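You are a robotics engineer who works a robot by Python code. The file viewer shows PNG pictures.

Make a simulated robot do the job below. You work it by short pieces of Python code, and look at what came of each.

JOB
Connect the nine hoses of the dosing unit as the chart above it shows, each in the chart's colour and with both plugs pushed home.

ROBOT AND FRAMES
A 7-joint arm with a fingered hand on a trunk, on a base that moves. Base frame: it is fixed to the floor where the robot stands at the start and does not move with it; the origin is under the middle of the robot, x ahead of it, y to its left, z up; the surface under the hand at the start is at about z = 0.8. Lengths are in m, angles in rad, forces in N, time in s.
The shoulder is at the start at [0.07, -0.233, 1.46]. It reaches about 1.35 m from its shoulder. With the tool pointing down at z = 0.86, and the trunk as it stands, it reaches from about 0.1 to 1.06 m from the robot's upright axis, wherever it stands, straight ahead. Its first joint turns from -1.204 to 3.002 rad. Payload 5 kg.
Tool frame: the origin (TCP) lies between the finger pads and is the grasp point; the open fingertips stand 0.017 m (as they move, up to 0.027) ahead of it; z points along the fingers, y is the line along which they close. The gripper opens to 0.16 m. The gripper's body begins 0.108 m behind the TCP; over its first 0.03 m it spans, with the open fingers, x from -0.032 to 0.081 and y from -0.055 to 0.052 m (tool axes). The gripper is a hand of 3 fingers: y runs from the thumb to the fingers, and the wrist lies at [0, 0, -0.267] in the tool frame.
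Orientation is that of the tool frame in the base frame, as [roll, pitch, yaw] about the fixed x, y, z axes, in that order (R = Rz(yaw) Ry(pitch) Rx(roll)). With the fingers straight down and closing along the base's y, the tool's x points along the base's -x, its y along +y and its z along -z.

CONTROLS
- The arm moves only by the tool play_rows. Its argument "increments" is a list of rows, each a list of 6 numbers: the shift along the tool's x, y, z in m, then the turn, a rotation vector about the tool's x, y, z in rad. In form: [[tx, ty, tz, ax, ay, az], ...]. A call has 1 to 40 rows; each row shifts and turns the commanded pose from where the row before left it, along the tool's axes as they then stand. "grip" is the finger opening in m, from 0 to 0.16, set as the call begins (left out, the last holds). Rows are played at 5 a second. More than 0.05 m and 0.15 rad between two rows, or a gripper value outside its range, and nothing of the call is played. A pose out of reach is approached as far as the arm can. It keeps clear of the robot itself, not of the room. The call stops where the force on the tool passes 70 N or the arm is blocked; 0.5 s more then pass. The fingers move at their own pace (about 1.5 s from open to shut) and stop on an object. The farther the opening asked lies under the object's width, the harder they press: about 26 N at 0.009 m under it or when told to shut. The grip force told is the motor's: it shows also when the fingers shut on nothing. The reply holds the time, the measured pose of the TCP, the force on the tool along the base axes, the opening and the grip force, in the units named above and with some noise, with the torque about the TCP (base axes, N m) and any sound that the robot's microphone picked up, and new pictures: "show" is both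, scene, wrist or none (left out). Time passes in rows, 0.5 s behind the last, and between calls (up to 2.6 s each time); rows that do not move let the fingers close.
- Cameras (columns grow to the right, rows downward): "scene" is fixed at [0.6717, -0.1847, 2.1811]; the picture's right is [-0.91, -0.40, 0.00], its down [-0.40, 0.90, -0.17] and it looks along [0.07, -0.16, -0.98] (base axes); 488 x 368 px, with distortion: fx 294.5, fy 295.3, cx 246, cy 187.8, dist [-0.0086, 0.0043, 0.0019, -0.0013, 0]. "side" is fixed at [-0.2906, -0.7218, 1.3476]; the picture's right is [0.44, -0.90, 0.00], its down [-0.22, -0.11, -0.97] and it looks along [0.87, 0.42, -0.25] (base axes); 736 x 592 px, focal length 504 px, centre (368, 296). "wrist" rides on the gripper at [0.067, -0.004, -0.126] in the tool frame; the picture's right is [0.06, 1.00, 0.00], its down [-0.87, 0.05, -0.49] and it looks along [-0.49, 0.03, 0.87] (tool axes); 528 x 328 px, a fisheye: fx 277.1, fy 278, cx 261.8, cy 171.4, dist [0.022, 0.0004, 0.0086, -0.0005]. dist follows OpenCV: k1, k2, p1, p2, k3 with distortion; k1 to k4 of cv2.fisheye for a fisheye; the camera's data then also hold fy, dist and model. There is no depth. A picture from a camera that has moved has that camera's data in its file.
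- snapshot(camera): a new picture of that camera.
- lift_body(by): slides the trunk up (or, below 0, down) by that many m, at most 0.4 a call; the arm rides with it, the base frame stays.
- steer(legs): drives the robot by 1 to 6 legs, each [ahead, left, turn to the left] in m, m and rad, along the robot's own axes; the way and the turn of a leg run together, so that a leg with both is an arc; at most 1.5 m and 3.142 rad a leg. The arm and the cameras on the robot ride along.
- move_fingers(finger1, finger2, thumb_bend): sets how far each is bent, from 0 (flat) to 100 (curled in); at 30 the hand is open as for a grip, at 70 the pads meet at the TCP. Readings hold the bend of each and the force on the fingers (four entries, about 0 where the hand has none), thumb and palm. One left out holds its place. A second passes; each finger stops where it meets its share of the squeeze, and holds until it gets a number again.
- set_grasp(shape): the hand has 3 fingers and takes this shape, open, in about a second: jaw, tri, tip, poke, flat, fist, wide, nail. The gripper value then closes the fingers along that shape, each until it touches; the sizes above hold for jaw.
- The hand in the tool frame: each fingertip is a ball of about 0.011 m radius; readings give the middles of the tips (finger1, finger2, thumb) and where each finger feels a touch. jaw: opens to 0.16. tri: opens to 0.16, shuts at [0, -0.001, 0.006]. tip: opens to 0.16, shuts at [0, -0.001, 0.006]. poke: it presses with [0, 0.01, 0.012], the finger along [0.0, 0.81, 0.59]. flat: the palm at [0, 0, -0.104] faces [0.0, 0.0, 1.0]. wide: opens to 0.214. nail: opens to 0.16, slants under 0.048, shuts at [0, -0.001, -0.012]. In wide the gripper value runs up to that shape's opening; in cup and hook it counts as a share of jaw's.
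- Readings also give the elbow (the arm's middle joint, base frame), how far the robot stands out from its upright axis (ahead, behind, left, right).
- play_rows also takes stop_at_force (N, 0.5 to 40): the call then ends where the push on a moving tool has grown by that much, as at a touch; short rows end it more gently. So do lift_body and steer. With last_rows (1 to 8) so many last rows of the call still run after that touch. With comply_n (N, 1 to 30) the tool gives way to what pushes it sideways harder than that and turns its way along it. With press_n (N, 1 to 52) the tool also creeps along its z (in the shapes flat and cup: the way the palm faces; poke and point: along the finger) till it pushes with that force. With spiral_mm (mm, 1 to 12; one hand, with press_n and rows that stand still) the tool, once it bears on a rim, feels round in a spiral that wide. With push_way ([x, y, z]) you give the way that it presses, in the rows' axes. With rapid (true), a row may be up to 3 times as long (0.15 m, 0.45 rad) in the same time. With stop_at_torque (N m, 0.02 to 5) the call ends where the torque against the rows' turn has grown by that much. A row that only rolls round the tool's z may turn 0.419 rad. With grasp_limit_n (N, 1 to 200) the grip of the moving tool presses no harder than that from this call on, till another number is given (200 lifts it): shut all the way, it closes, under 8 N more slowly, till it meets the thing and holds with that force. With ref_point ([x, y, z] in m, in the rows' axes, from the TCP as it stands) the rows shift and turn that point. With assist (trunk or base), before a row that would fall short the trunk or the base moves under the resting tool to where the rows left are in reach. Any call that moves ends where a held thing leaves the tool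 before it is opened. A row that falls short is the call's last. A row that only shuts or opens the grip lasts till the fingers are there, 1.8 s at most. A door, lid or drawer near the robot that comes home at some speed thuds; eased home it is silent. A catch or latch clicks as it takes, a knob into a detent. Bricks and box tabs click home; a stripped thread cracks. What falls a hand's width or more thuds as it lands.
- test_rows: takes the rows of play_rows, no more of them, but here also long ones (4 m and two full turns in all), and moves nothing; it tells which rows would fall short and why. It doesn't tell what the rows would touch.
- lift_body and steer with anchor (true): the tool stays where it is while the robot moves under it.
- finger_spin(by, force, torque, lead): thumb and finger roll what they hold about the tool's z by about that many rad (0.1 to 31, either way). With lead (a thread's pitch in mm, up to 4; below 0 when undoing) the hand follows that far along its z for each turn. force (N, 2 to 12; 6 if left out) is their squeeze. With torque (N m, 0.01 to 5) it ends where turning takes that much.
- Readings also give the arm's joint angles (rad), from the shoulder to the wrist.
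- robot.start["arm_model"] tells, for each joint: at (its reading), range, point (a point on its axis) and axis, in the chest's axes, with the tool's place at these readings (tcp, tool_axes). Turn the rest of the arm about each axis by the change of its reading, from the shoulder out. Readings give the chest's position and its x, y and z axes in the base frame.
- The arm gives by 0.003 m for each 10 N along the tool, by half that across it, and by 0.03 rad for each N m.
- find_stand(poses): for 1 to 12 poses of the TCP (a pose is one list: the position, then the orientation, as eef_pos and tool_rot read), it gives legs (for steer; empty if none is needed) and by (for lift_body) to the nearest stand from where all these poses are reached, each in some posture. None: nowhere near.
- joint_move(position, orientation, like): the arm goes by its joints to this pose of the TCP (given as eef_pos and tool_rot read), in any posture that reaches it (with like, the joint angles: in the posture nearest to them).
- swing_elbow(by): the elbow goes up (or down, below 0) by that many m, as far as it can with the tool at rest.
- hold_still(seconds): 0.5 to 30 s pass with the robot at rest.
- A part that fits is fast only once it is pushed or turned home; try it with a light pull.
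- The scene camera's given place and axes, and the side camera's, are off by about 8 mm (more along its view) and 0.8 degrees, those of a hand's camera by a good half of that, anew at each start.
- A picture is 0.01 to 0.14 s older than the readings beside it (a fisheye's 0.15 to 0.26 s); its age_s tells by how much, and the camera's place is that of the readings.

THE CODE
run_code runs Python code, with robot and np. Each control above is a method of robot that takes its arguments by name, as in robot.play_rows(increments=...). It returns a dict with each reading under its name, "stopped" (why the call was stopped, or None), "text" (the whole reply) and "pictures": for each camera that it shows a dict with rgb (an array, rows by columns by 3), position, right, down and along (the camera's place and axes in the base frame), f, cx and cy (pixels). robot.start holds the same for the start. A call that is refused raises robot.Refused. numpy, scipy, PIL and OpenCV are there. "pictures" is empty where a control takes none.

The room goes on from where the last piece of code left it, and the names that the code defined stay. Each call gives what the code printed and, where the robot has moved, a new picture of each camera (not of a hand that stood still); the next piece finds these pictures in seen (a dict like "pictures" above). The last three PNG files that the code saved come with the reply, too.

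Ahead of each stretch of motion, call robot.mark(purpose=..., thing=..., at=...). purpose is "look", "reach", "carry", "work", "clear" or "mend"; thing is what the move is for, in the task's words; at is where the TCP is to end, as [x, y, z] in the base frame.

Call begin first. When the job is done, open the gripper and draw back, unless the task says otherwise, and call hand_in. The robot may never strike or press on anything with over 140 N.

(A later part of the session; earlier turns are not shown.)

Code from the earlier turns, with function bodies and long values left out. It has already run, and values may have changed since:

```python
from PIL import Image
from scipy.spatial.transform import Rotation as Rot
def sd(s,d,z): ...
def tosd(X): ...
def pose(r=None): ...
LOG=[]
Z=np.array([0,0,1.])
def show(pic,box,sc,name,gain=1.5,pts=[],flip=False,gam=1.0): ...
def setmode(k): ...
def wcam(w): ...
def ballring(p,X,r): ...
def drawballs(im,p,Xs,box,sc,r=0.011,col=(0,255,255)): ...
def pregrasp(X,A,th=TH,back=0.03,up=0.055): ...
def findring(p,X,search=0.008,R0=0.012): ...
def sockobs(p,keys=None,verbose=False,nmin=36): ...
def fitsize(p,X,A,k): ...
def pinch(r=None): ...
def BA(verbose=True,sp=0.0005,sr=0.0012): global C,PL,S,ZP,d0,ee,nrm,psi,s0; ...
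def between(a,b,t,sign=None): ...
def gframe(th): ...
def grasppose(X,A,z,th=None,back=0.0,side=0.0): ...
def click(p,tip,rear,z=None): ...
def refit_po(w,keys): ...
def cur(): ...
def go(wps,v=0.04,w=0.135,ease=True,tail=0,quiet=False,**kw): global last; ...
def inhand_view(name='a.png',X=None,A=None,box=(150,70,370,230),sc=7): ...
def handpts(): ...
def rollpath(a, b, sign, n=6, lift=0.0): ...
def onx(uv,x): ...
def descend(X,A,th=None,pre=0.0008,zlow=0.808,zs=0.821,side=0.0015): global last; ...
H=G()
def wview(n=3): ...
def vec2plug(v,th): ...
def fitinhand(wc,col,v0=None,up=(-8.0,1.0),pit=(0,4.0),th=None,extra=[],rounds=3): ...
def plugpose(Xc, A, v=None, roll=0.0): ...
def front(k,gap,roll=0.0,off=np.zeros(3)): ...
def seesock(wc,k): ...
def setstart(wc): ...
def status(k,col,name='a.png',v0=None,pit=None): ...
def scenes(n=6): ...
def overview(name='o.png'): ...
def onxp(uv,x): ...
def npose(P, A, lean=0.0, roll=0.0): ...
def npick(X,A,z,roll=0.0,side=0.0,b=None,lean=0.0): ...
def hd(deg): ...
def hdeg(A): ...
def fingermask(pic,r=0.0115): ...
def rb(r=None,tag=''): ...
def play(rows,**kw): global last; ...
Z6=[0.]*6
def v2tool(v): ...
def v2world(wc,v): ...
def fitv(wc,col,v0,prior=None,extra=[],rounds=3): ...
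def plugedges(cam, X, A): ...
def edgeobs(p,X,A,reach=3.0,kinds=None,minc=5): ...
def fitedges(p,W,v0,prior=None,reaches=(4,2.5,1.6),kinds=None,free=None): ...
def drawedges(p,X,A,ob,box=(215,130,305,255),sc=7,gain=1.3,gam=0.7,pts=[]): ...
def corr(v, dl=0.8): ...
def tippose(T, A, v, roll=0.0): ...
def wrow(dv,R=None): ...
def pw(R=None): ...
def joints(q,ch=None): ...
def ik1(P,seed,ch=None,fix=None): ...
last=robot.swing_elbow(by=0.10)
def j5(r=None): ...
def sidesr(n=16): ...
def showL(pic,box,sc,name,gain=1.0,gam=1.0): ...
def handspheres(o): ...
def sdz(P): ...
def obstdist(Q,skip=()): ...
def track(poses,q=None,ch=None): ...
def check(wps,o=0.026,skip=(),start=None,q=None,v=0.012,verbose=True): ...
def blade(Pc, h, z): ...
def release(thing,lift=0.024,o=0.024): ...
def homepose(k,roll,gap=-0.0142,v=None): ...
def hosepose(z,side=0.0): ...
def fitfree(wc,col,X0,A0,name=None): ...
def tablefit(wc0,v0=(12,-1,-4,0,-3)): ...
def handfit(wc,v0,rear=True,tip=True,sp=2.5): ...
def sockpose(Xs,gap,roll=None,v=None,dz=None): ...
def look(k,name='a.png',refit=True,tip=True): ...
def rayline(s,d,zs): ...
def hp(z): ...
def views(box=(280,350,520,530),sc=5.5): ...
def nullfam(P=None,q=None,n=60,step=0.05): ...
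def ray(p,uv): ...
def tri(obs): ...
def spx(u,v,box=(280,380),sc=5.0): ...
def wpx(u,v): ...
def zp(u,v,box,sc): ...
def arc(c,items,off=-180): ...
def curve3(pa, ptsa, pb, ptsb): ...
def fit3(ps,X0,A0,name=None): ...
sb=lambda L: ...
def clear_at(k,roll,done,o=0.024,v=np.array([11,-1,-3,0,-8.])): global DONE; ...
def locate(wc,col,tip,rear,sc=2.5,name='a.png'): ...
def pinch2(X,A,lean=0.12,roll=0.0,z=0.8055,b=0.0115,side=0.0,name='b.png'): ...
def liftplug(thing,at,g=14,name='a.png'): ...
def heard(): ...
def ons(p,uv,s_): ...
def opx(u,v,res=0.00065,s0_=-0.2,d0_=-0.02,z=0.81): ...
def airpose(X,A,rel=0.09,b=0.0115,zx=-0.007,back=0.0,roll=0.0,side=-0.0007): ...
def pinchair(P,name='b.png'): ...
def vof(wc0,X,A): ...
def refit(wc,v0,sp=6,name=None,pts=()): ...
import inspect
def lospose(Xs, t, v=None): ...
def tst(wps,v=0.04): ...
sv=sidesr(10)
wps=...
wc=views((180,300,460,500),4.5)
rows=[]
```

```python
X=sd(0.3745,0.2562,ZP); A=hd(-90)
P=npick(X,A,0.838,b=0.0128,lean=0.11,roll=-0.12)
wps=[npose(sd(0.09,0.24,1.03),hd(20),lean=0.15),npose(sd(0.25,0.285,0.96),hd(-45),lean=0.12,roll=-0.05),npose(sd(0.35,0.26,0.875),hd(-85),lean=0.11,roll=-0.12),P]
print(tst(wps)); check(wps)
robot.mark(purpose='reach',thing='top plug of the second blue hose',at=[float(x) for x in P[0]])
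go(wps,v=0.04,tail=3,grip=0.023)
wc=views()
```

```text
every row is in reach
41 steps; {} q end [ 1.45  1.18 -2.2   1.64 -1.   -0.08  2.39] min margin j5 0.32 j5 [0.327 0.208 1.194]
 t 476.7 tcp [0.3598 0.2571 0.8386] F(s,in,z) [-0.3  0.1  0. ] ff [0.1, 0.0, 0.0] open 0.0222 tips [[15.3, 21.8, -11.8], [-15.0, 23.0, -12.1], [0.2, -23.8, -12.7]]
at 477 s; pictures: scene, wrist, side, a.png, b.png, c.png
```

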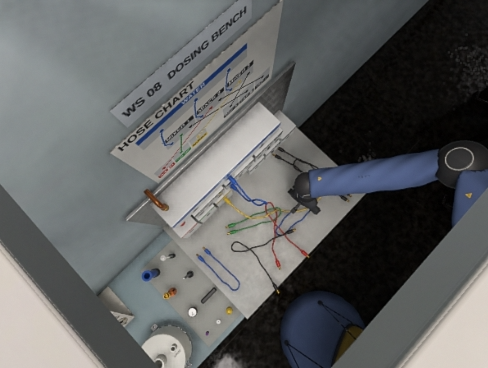

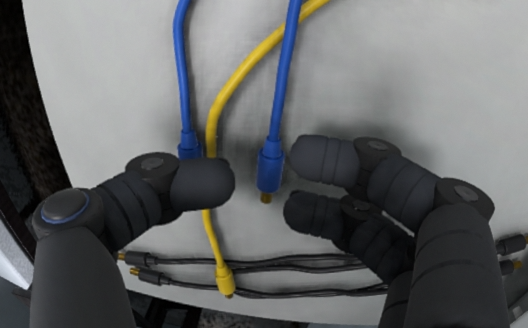

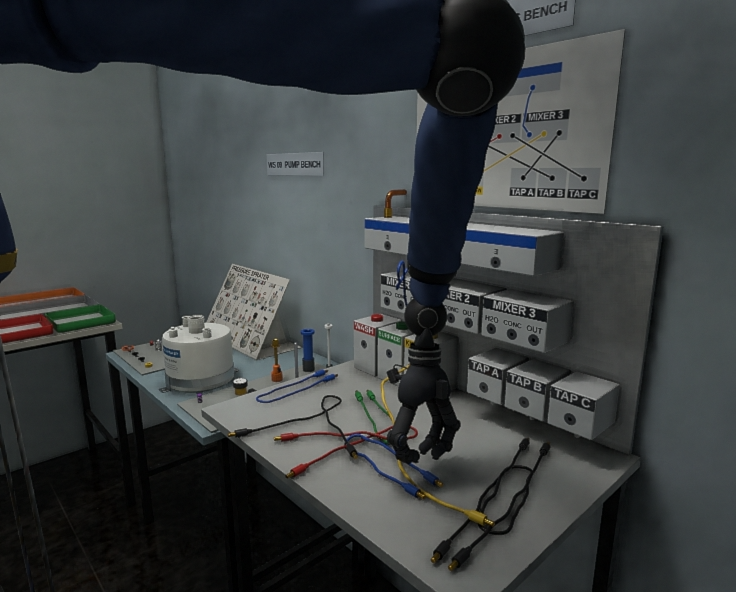

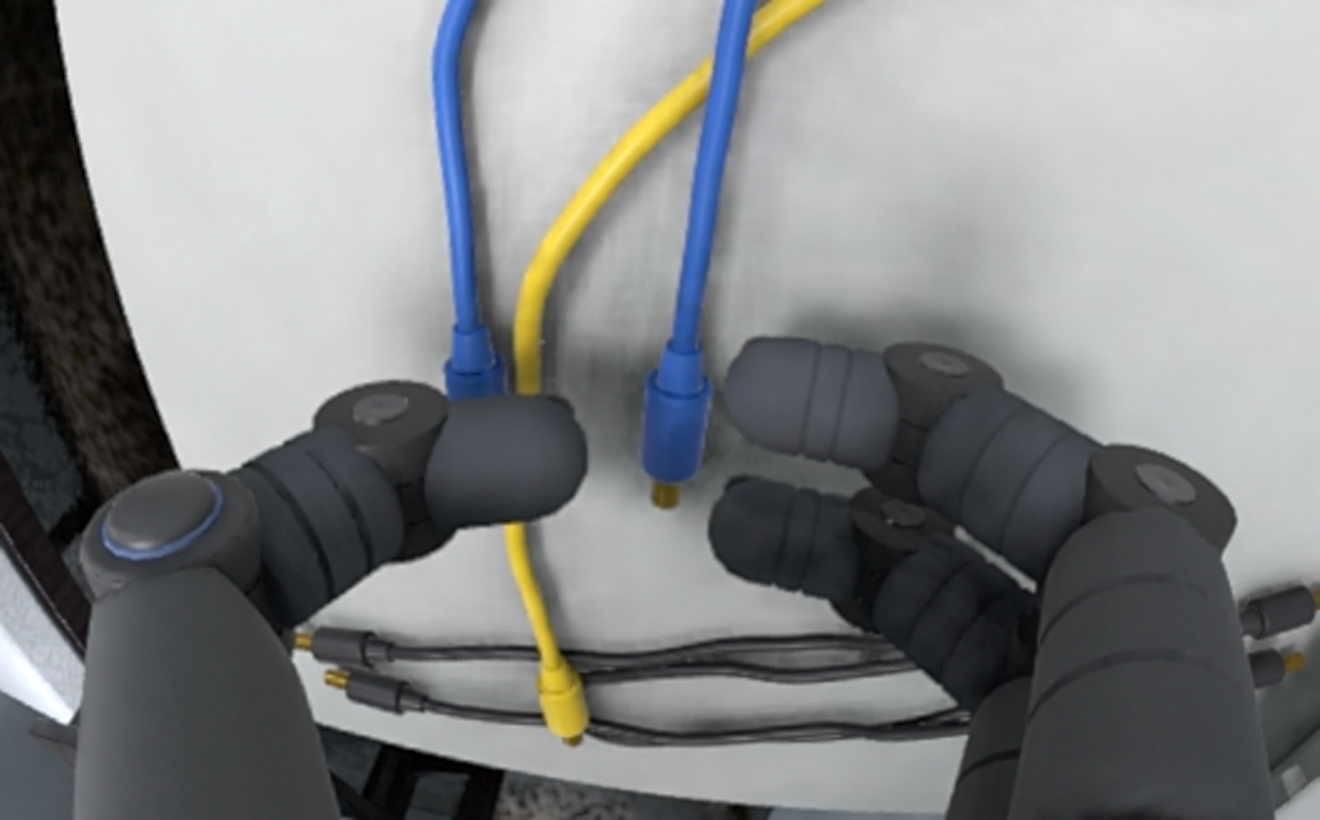

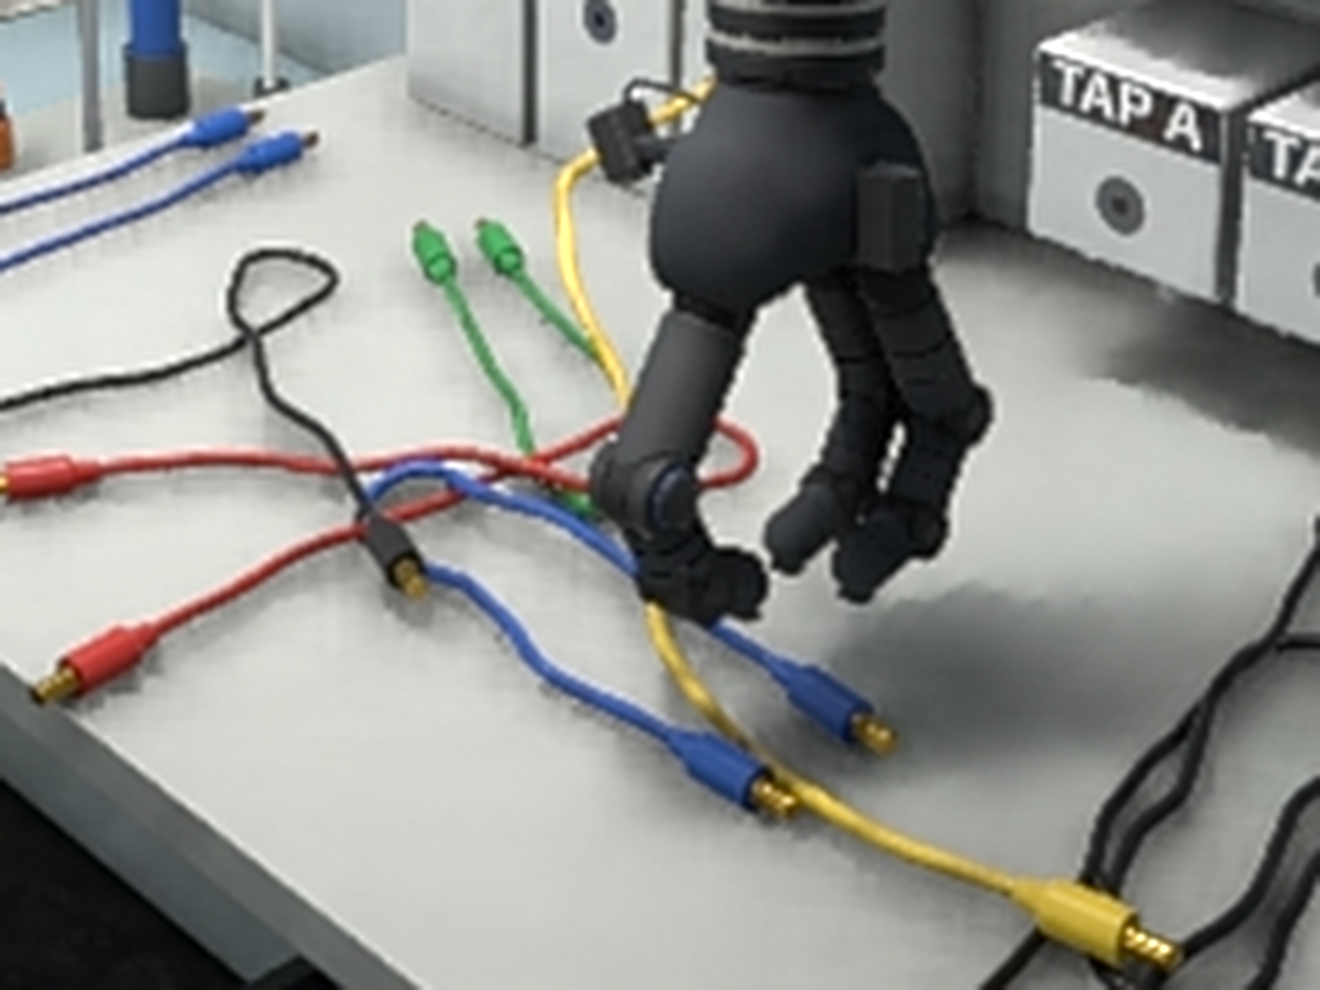

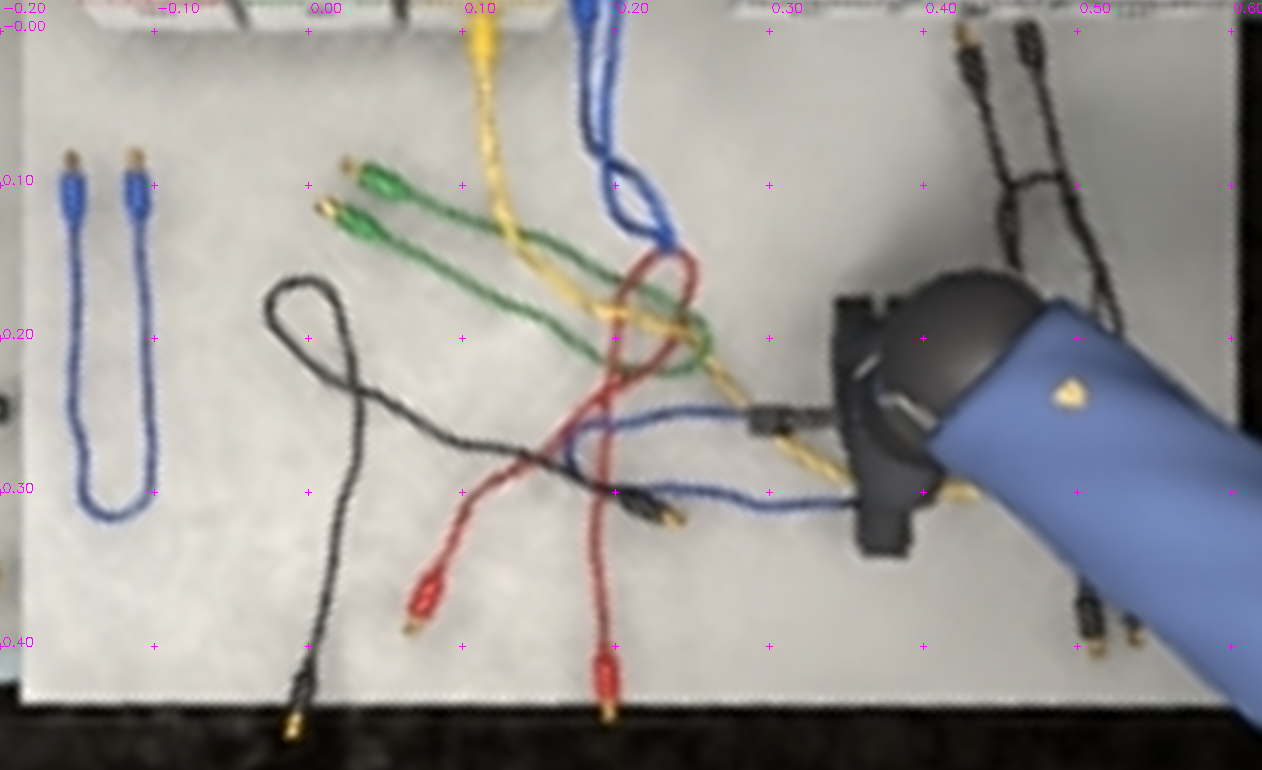

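```python
def pinch3(X,A,lean=0.11,roll=0.0,z=0.8040,b=0.0128,side=0.0012,name='b.png',g=7):
    P=npick(X,A,z,roll=roll,side=side,b=b,lean=lean); H.roll=roll; H.dz=0.0
    r=go([P],v=0.012,tail=1,stop_at_force=4)
    if r['stopped'] and pose()[0][2]>z+0.003: print('STOPPED HIGH'); return None
    play([Z6]*5,grip=0.0,grasp_limit_n=g)
    if (np.array(last['finger forces'])>1.0).sum()<3: play([Z6]*3)
    wc0=wview(); u,ob=tablefit(wc0); H.v=u
    if name: Image.fromarray(drawedges(wc0,*v2world(wc0,u),ob,box=(185,110,335,260),sc=7,gain=1.6)).save(name)
    return wc0
X,A=locate(wc,'B',(665,500),(684,350))
setstart(wc); wc0=pinch3(X,A,roll=-0.11,z=0.8045)
```

```text
fit [0.3787 0.2546 0.8085] -93.1 pitch -1.3 vs area fit [ 0.5 -0.2  0. ] -1.8 res 0.2 65 in tool [-16.    7.7  32.1]
 t 478.9 tcp [0.367  0.2525 0.8041] F(s,in,z) [ 0.  -0.1  0.4] ff [0.0, 0.1, 0.1] open 0.0222 tips [[15.3, 21.8, -11.8], [-15.0, 23.0, -12.1], [0.2, -23.8, -12.7]]
 t 481.1 tcp [0.3671 0.2523 0.8045] F(s,in,z) [ 0.1 -0.1  0.4] ff [1.3, 2.4, 5.7] open 0.0046 tips [[14.6, 7.1, -10.3], [-15.5, 15.8, -11.8], [0.0, -17.4, -12.6]]
  > touch: [[0.0095, 0.0004, -0.0029], [-0.0216, 0.0074, -0.0014], [-0.0033, -0.0094, -0.0037]]
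on bench v [13.2  1.  -3.   4.2 -6.2] world pitch -0.2 res 0.21 44
at 481 s; pictures: scene, wrist, side, a.png, b.png
```

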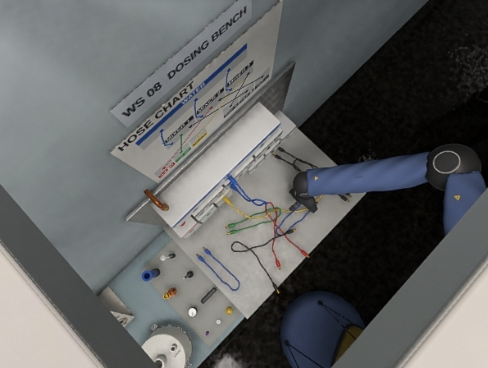

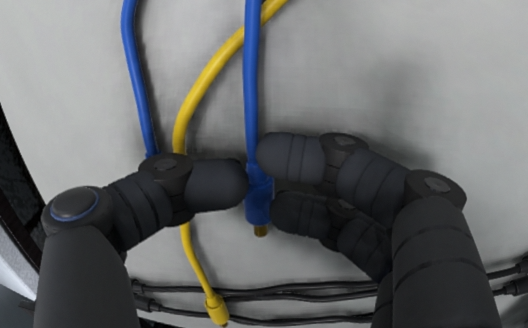

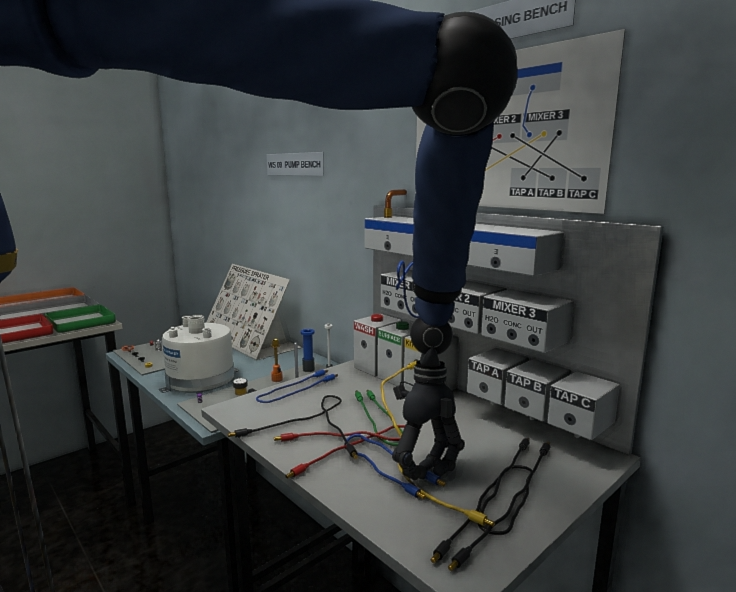

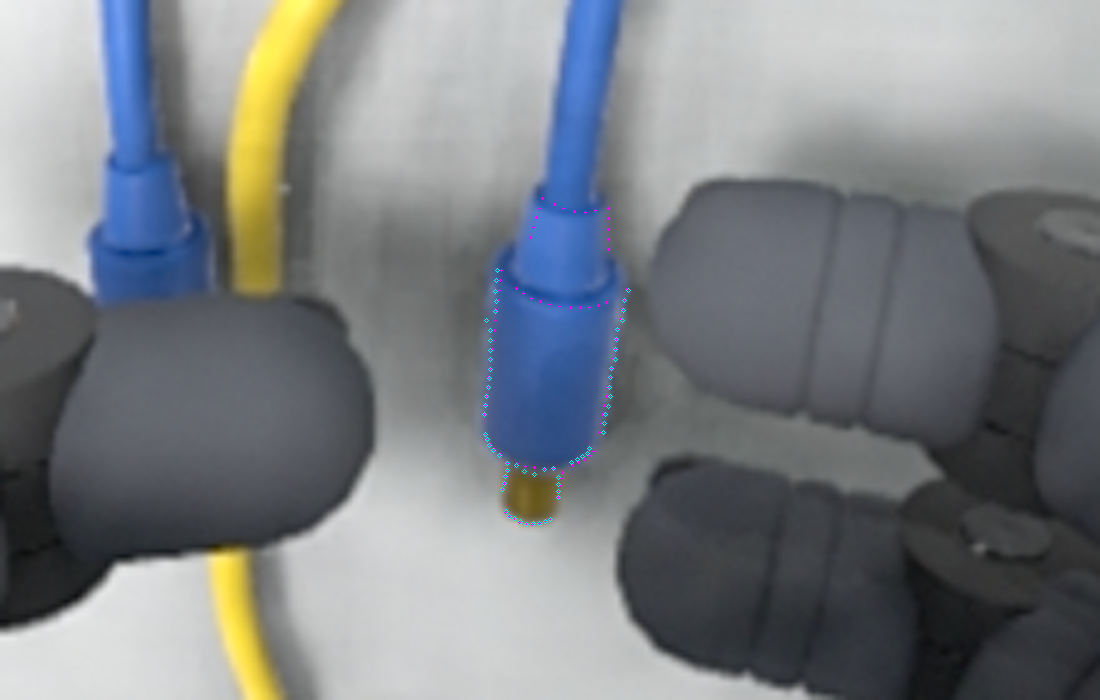

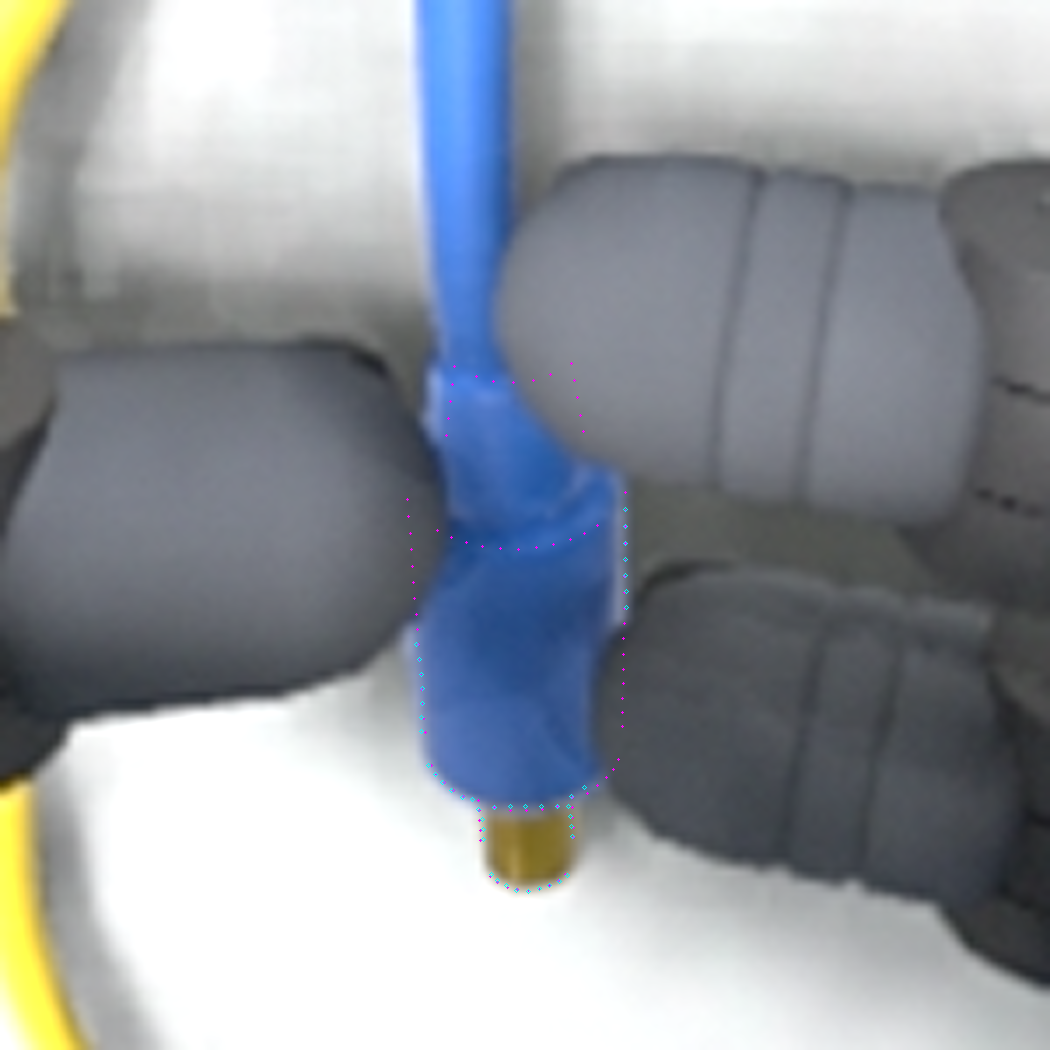

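```python
wps=[npose(sd(0.36,0.252,0.89),hd(-88),lean=0.15,roll=-0.08),npose(sd(0.335,0.25,1.0),hd(-60),lean=0.3,roll=0.05),npose(sd(0.35,0.24,1.11),hd(-20),lean=0.45,roll=0.15),npose(sd(0.365,0.235,1.21),hd(5),lean=0.5,roll=0.2)]
print(tst(wps,0.025)); check(wps,0.006)
robot.mark(purpose='carry',thing='second blue hose, out of the pile to the free left side',at=[float(x) for x in sd(-0.07,0.25,0.82)])
play([wrow(Z*0.004),wrow(Z*0.008),wrow(Z*0.010)])
go(wps,v=0.025,tail=3,grip=0.0,grasp_limit_n=16)
wc=views((260,200,540,560),3.6); v=refit(wc,H.v)
```

```text
every row is in reach
35 steps; {'table': (14, 'rearf', 0)} q end [ 1.9   1.82 -1.85  2.18 -1.13 -0.19  0.65] min margin j5 0.21 j5 [0.457 0.39  1.521]
 t 482.2 tcp [0.3675 0.2522 0.8249] F(s,in,z) [ 0.3 -0.4 -0.2] ff [1.2, 2.2, 5.2] open 0.0045 tips [[14.6, 7.1, -10.3], [-15.5, 15.8, -11.8], [0.0, -17.4, -12.6]]
  > touch: [[0.0095, 0.0004, -0.0038], [-0.0215, 0.0078, -0.0031], [-0.0033, -0.0092, -0.0043]]
 t 486.6 tcp [0.3649 0.236  1.2117] F(s,in,z) [-0.   0.4 -0.1] ff [7.2, 8.8, 16.4] open 0.0 tips [[15.3, 4.7, -11.3], [-15.2, 13.8, -11.5], [0.0, -16.6, -11.3]]
  > touch: [[0.0091, -0.0017, -0.0025], [-0.0134, 0.0062, -0.0025], [-0.0027, -0.0087, -0.0006]]
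  > heard: thud
refit [ 13.2   0.1   0.5   6.  -10.7] score 31.7 {0: (12, -0.16), 1: (5, 0.1), 2: (5, -0.2), 3: (8, -0.03), 4: (5, 0.45), 5: (9, -0.35)}
at 495 s; pictures: scene, wrist, side, a.png, b.png, c.png
```

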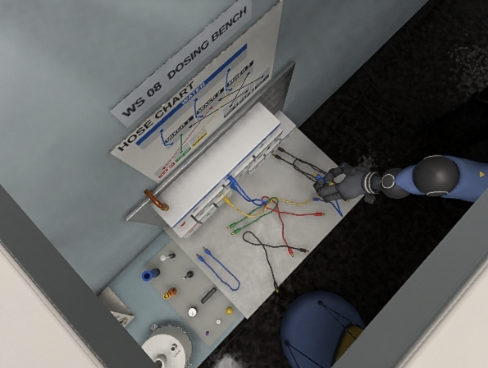

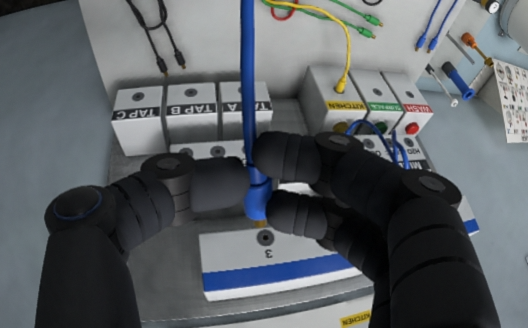

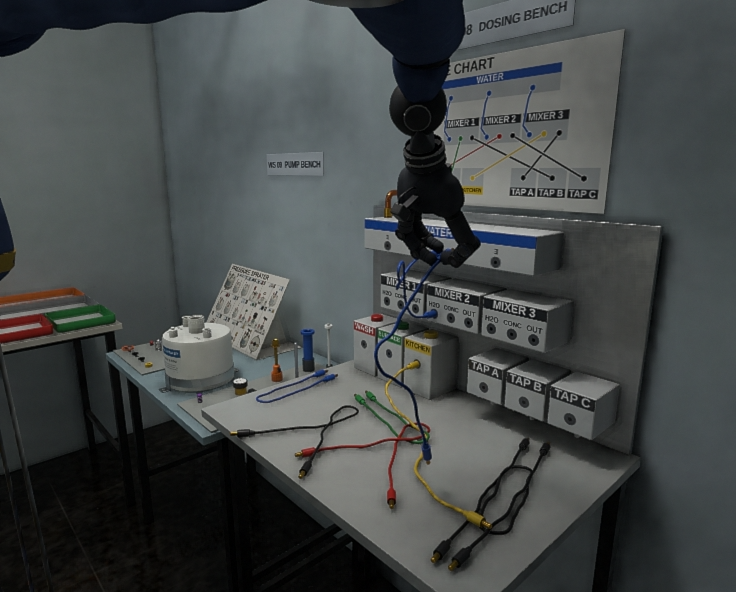

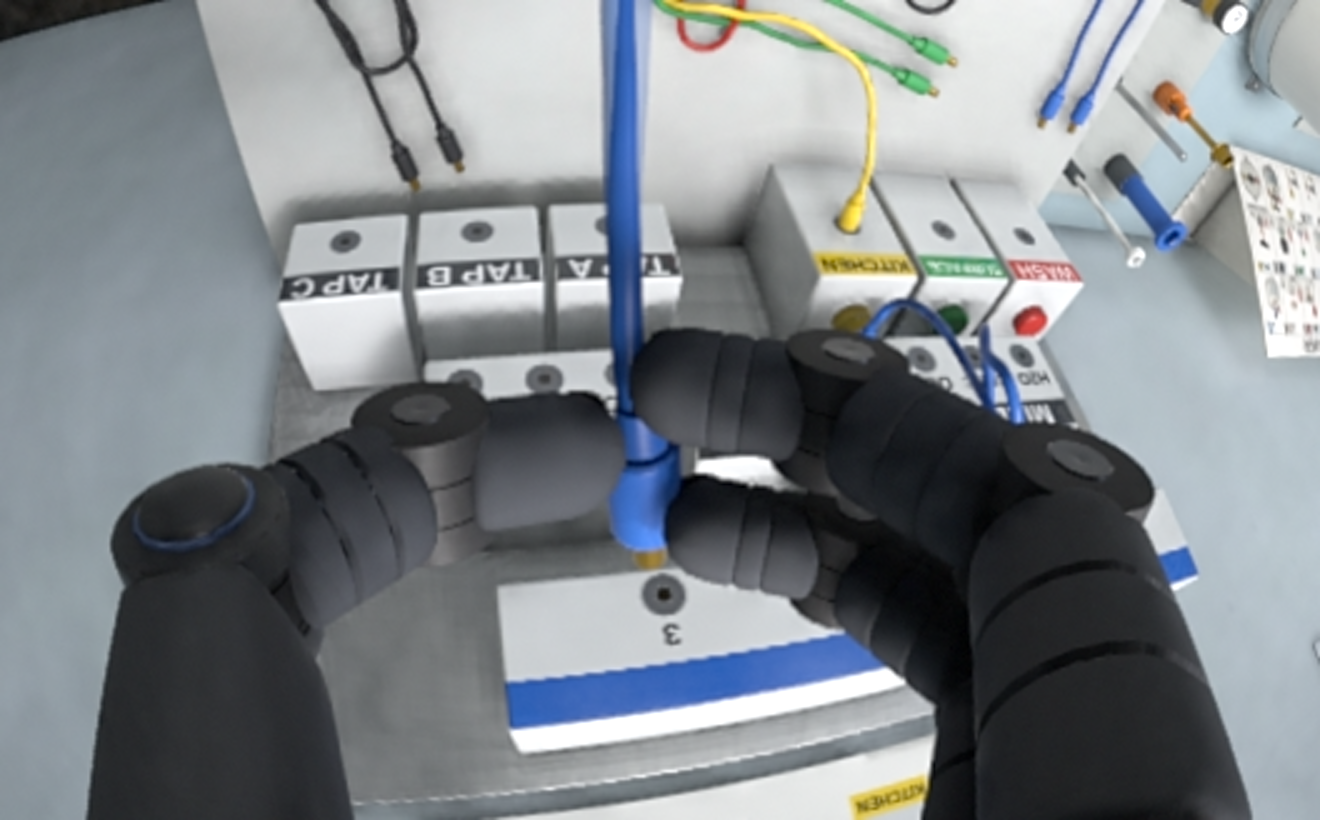

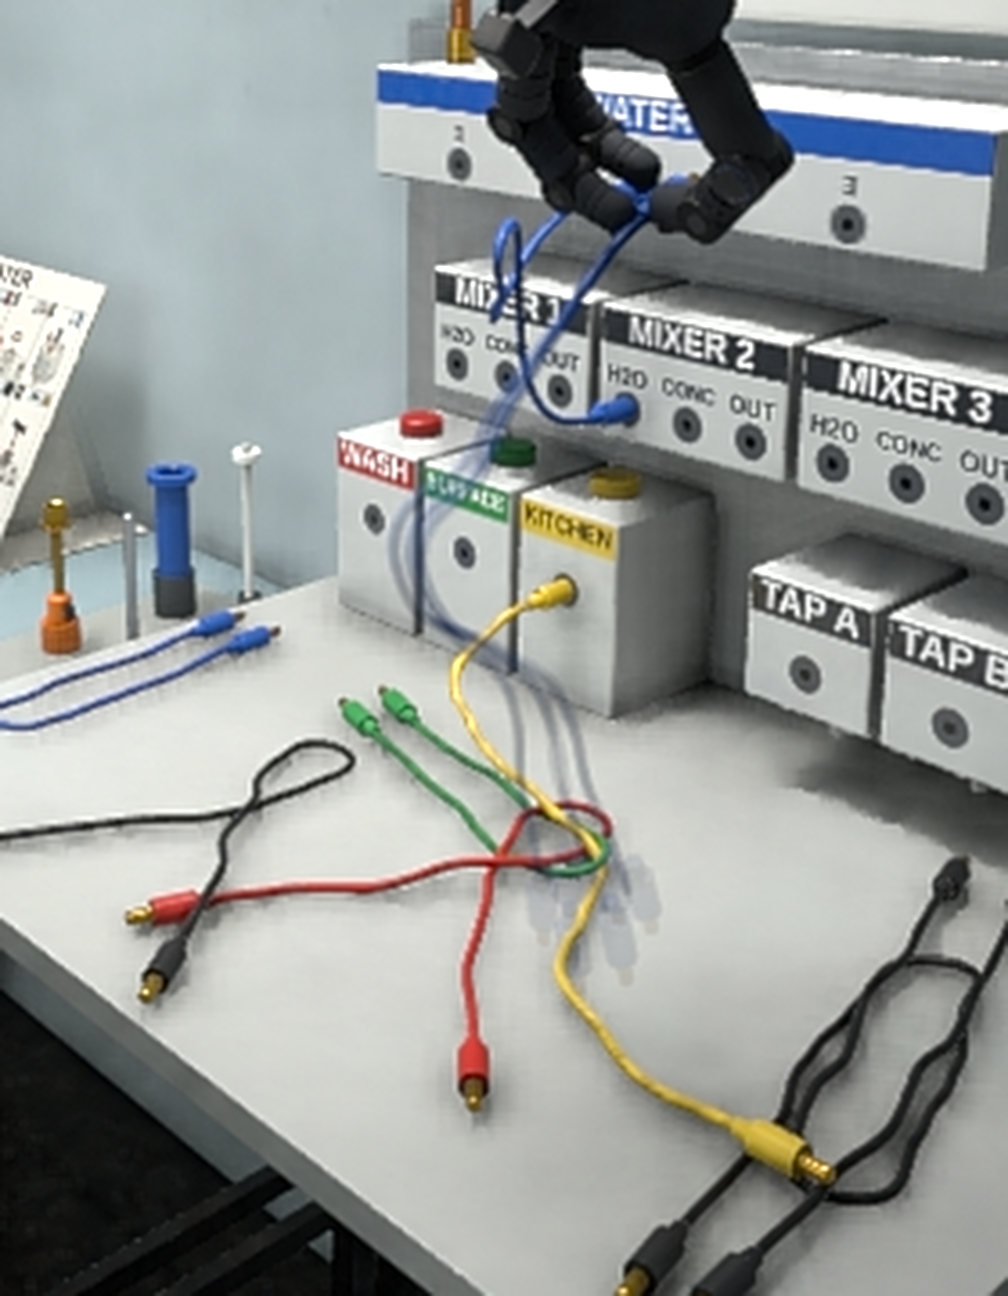

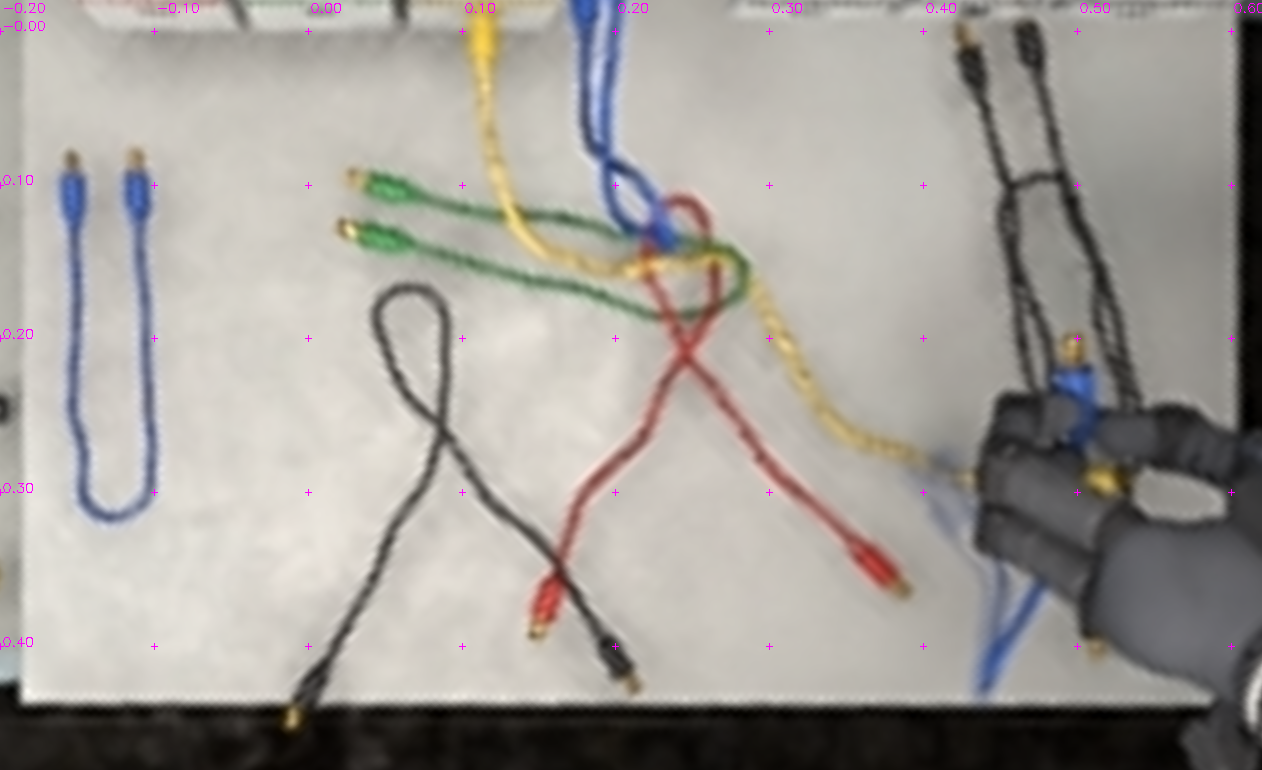

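```python
setstart(wc)
wps=[npose(sd(0.15,0.245,1.225),hd(3),lean=0.5,roll=0.15),npose(sd(-0.015,0.225,1.21),hd(0),lean=0.5,roll=0.05),npose(sd(-0.03,0.225,1.15),hd(0),lean=0.5)]
wp2=[npose(sd(-0.05,0.23,1.04),hd(0),lean=0.45),npose(sd(-0.068,0.25,0.91),hd(0),lean=0.3),npose(sd(-0.07,0.262,0.835),hd(0),lean=0.2)]
print(tst(wps+wp2,0.03)); check(wps+wp2,0.006)
go(wps+wp2,v=0.026,tail=3,grip=0.0,grasp_limit_n=12)
wc=views((180,300,460,500),4.5)
```

```text
every row is in reach
64 steps; {} q end [ 1.35  0.66 -2.03  1.76 -0.99 -0.48  1.43] min margin j5 0.07 j5 [-0.064  0.289  1.187]
 t 502.1 tcp [-0.0686  0.2645  0.835 ] F(s,in,z) [-0.3  0.4 -0.1] ff [5.8, 7.8, 14.8] open 0.0 tips [[15.4, 2.8, -11.9], [-14.9, 11.4, -12.1], [-0.4, -16.6, -10.2]]
  > touch: [[0.0086, -0.002, -0.002], [-0.0111, 0.0034, -0.0032], [-0.0022, -0.0098, 0.0018]]
at 502 s; pictures: scene, wrist, side, a.png, b.png, c.png
```

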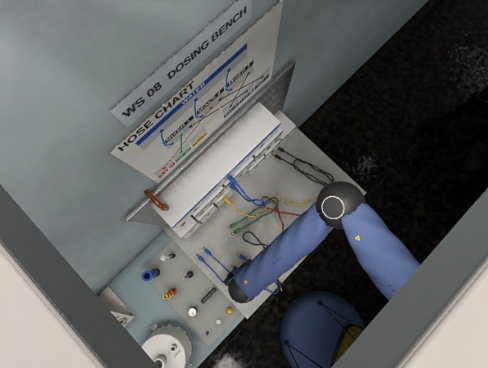

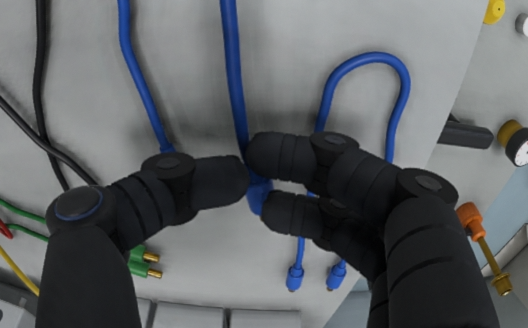

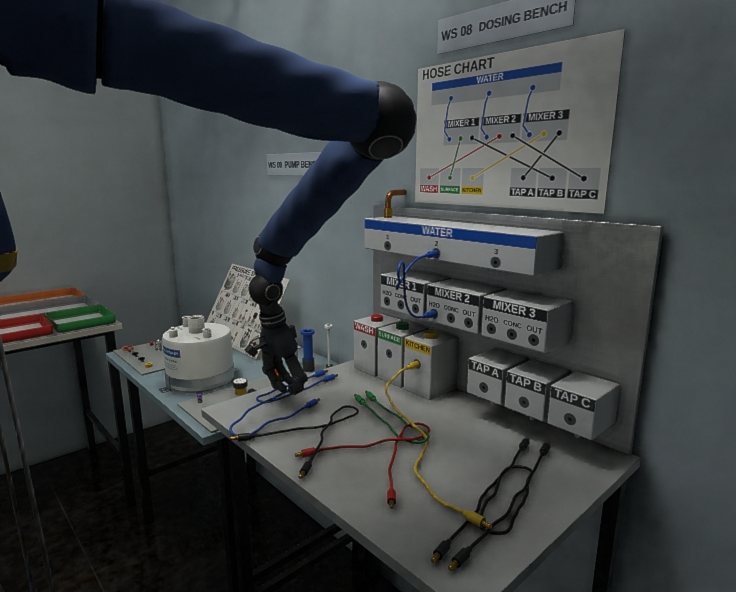

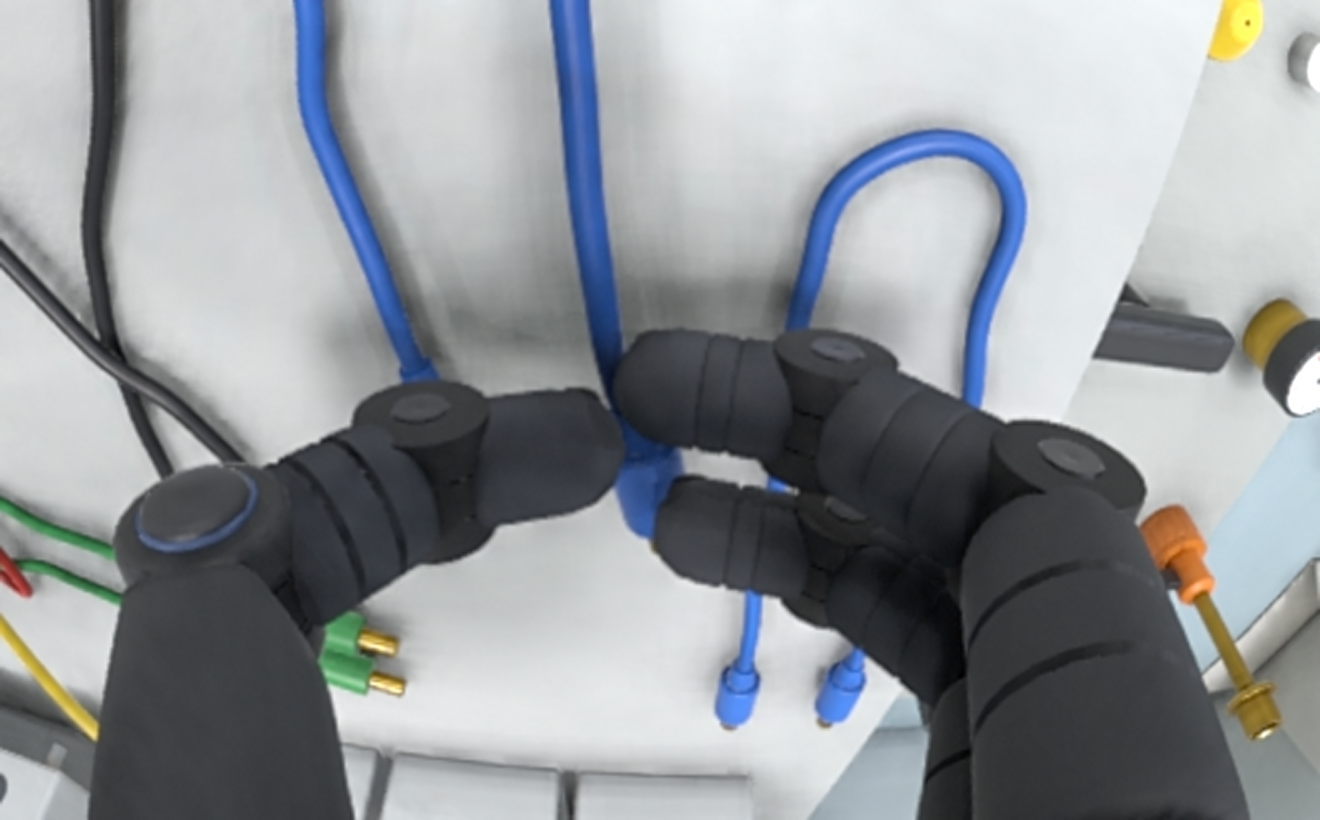

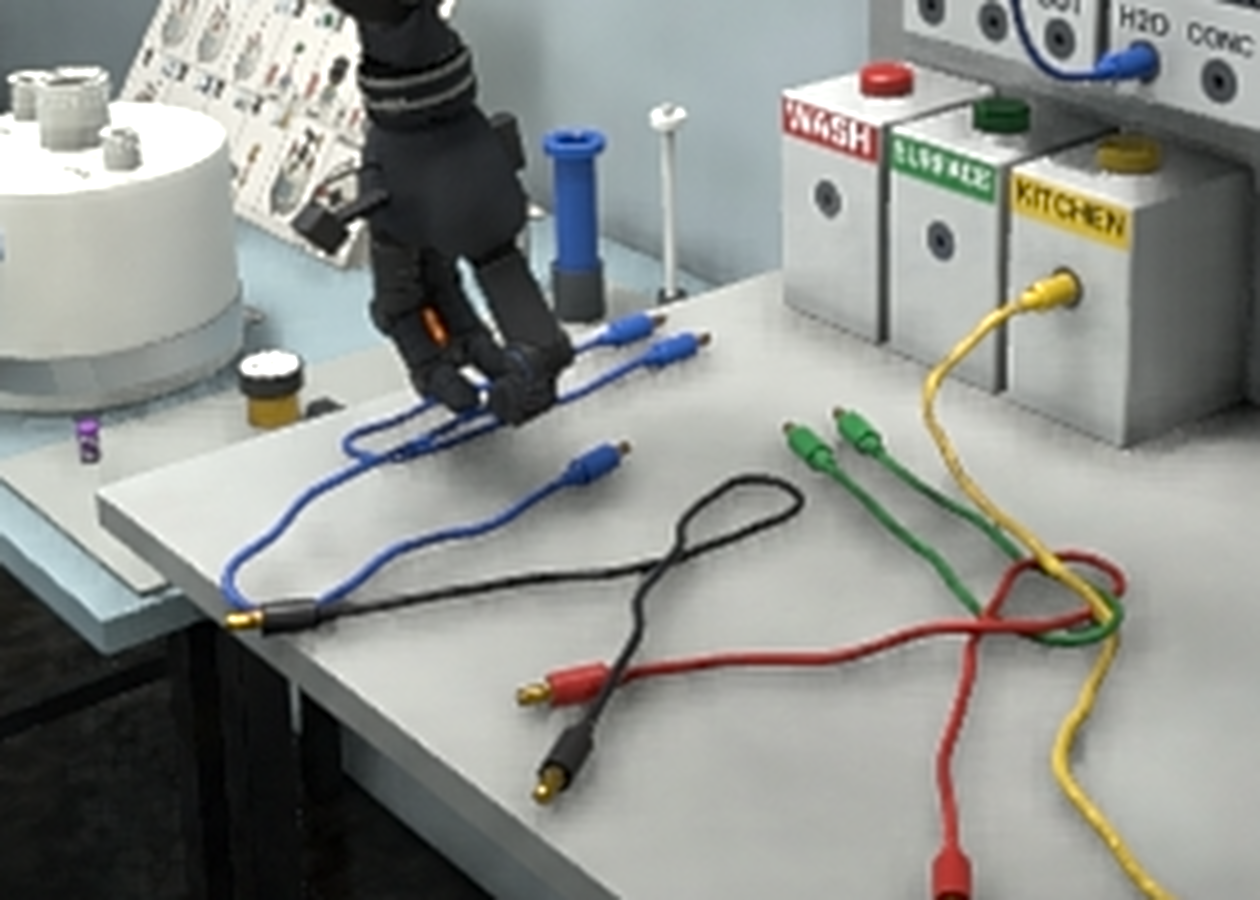

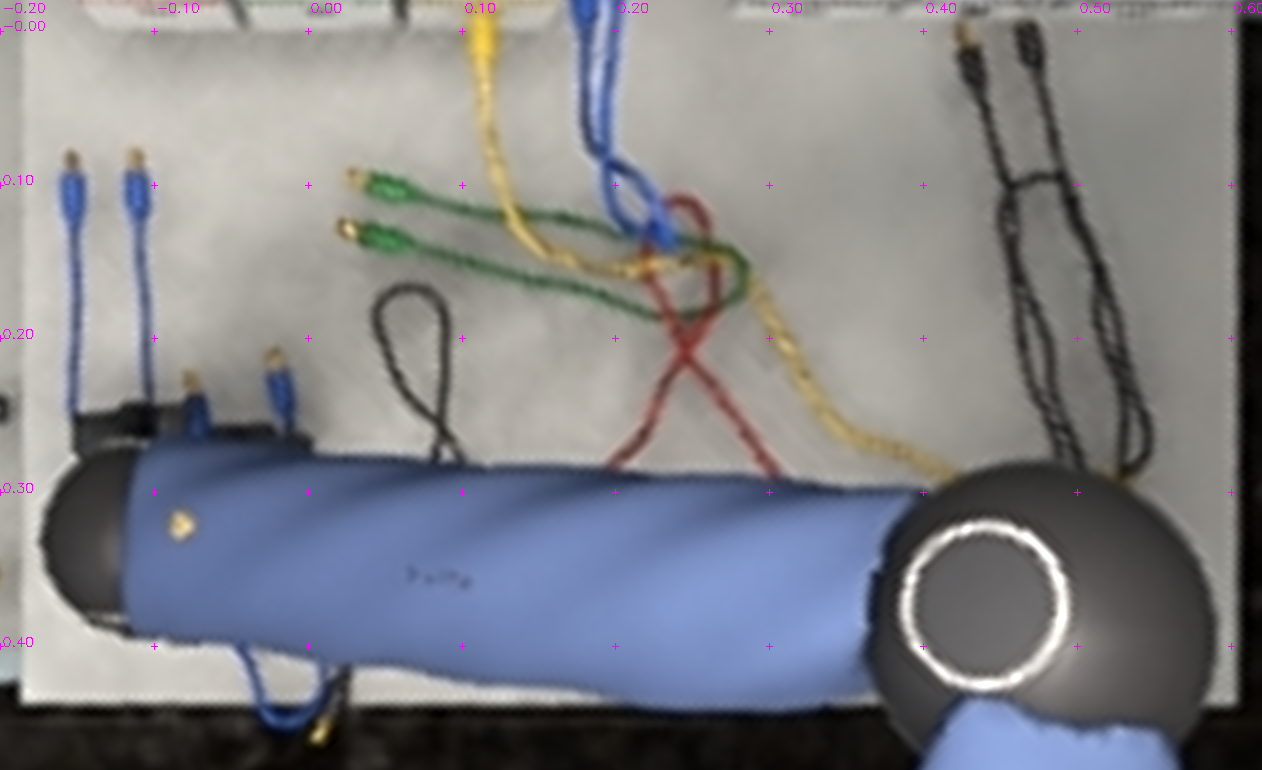

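```python
setstart(wc)
go([npose(sd(-0.071,0.263,0.821),hd(0),lean=0.2)],v=0.008,quiet=True)
robot.mark(purpose='clear',thing='second blue hose, laid aside',at=[float(x) for x in sd(-0.06,0.27,0.86)])
play([Z6,Z6,Z6],grip=0.025)
X=sd(0.202,0.412,ZP); A=hd(36)
P=npick(X,A,0.84,b=0.0,lean=0.0)
wps=[npose(sd(-0.06,0.272,0.855),hd(3),lean=0.15),npose(sd(0.08,0.35,0.875),hd(20),lean=0.06),P]
print(tst(wps))
robot.mark(purpose='reach',thing='black plug lying across the red hose',at=[float(x) for x in P[0]])
go(wps,v=0.035,tail=3)
wc=views((220,360,460,540),5.5)
```

```text
t 504.7 tcp [-0.0714  0.2633  0.8209] F(s,in,z) [-0.1  0.3 -0.1] ff [0.0, 0.1, 0.0] open 0.0231 tips [[14.8, 23.1, -11.6], [-14.8, 22.8, -12.3], [0.2, -24.8, -12.7]]
every row is in reach
 t 507.9 tcp [0.2022 0.413  0.8388] F(s,in,z) [ 0.2 -0.4 -0.2] ff [0.1, 0.0, 0.1] open 0.0231 tips [[14.8, 23.1, -11.6], [-14.8, 22.8, -12.3], [0.2, -24.8, -12.7]]
at 508 s; pictures: scene, wrist, side, a.png, b.png, c.png
```

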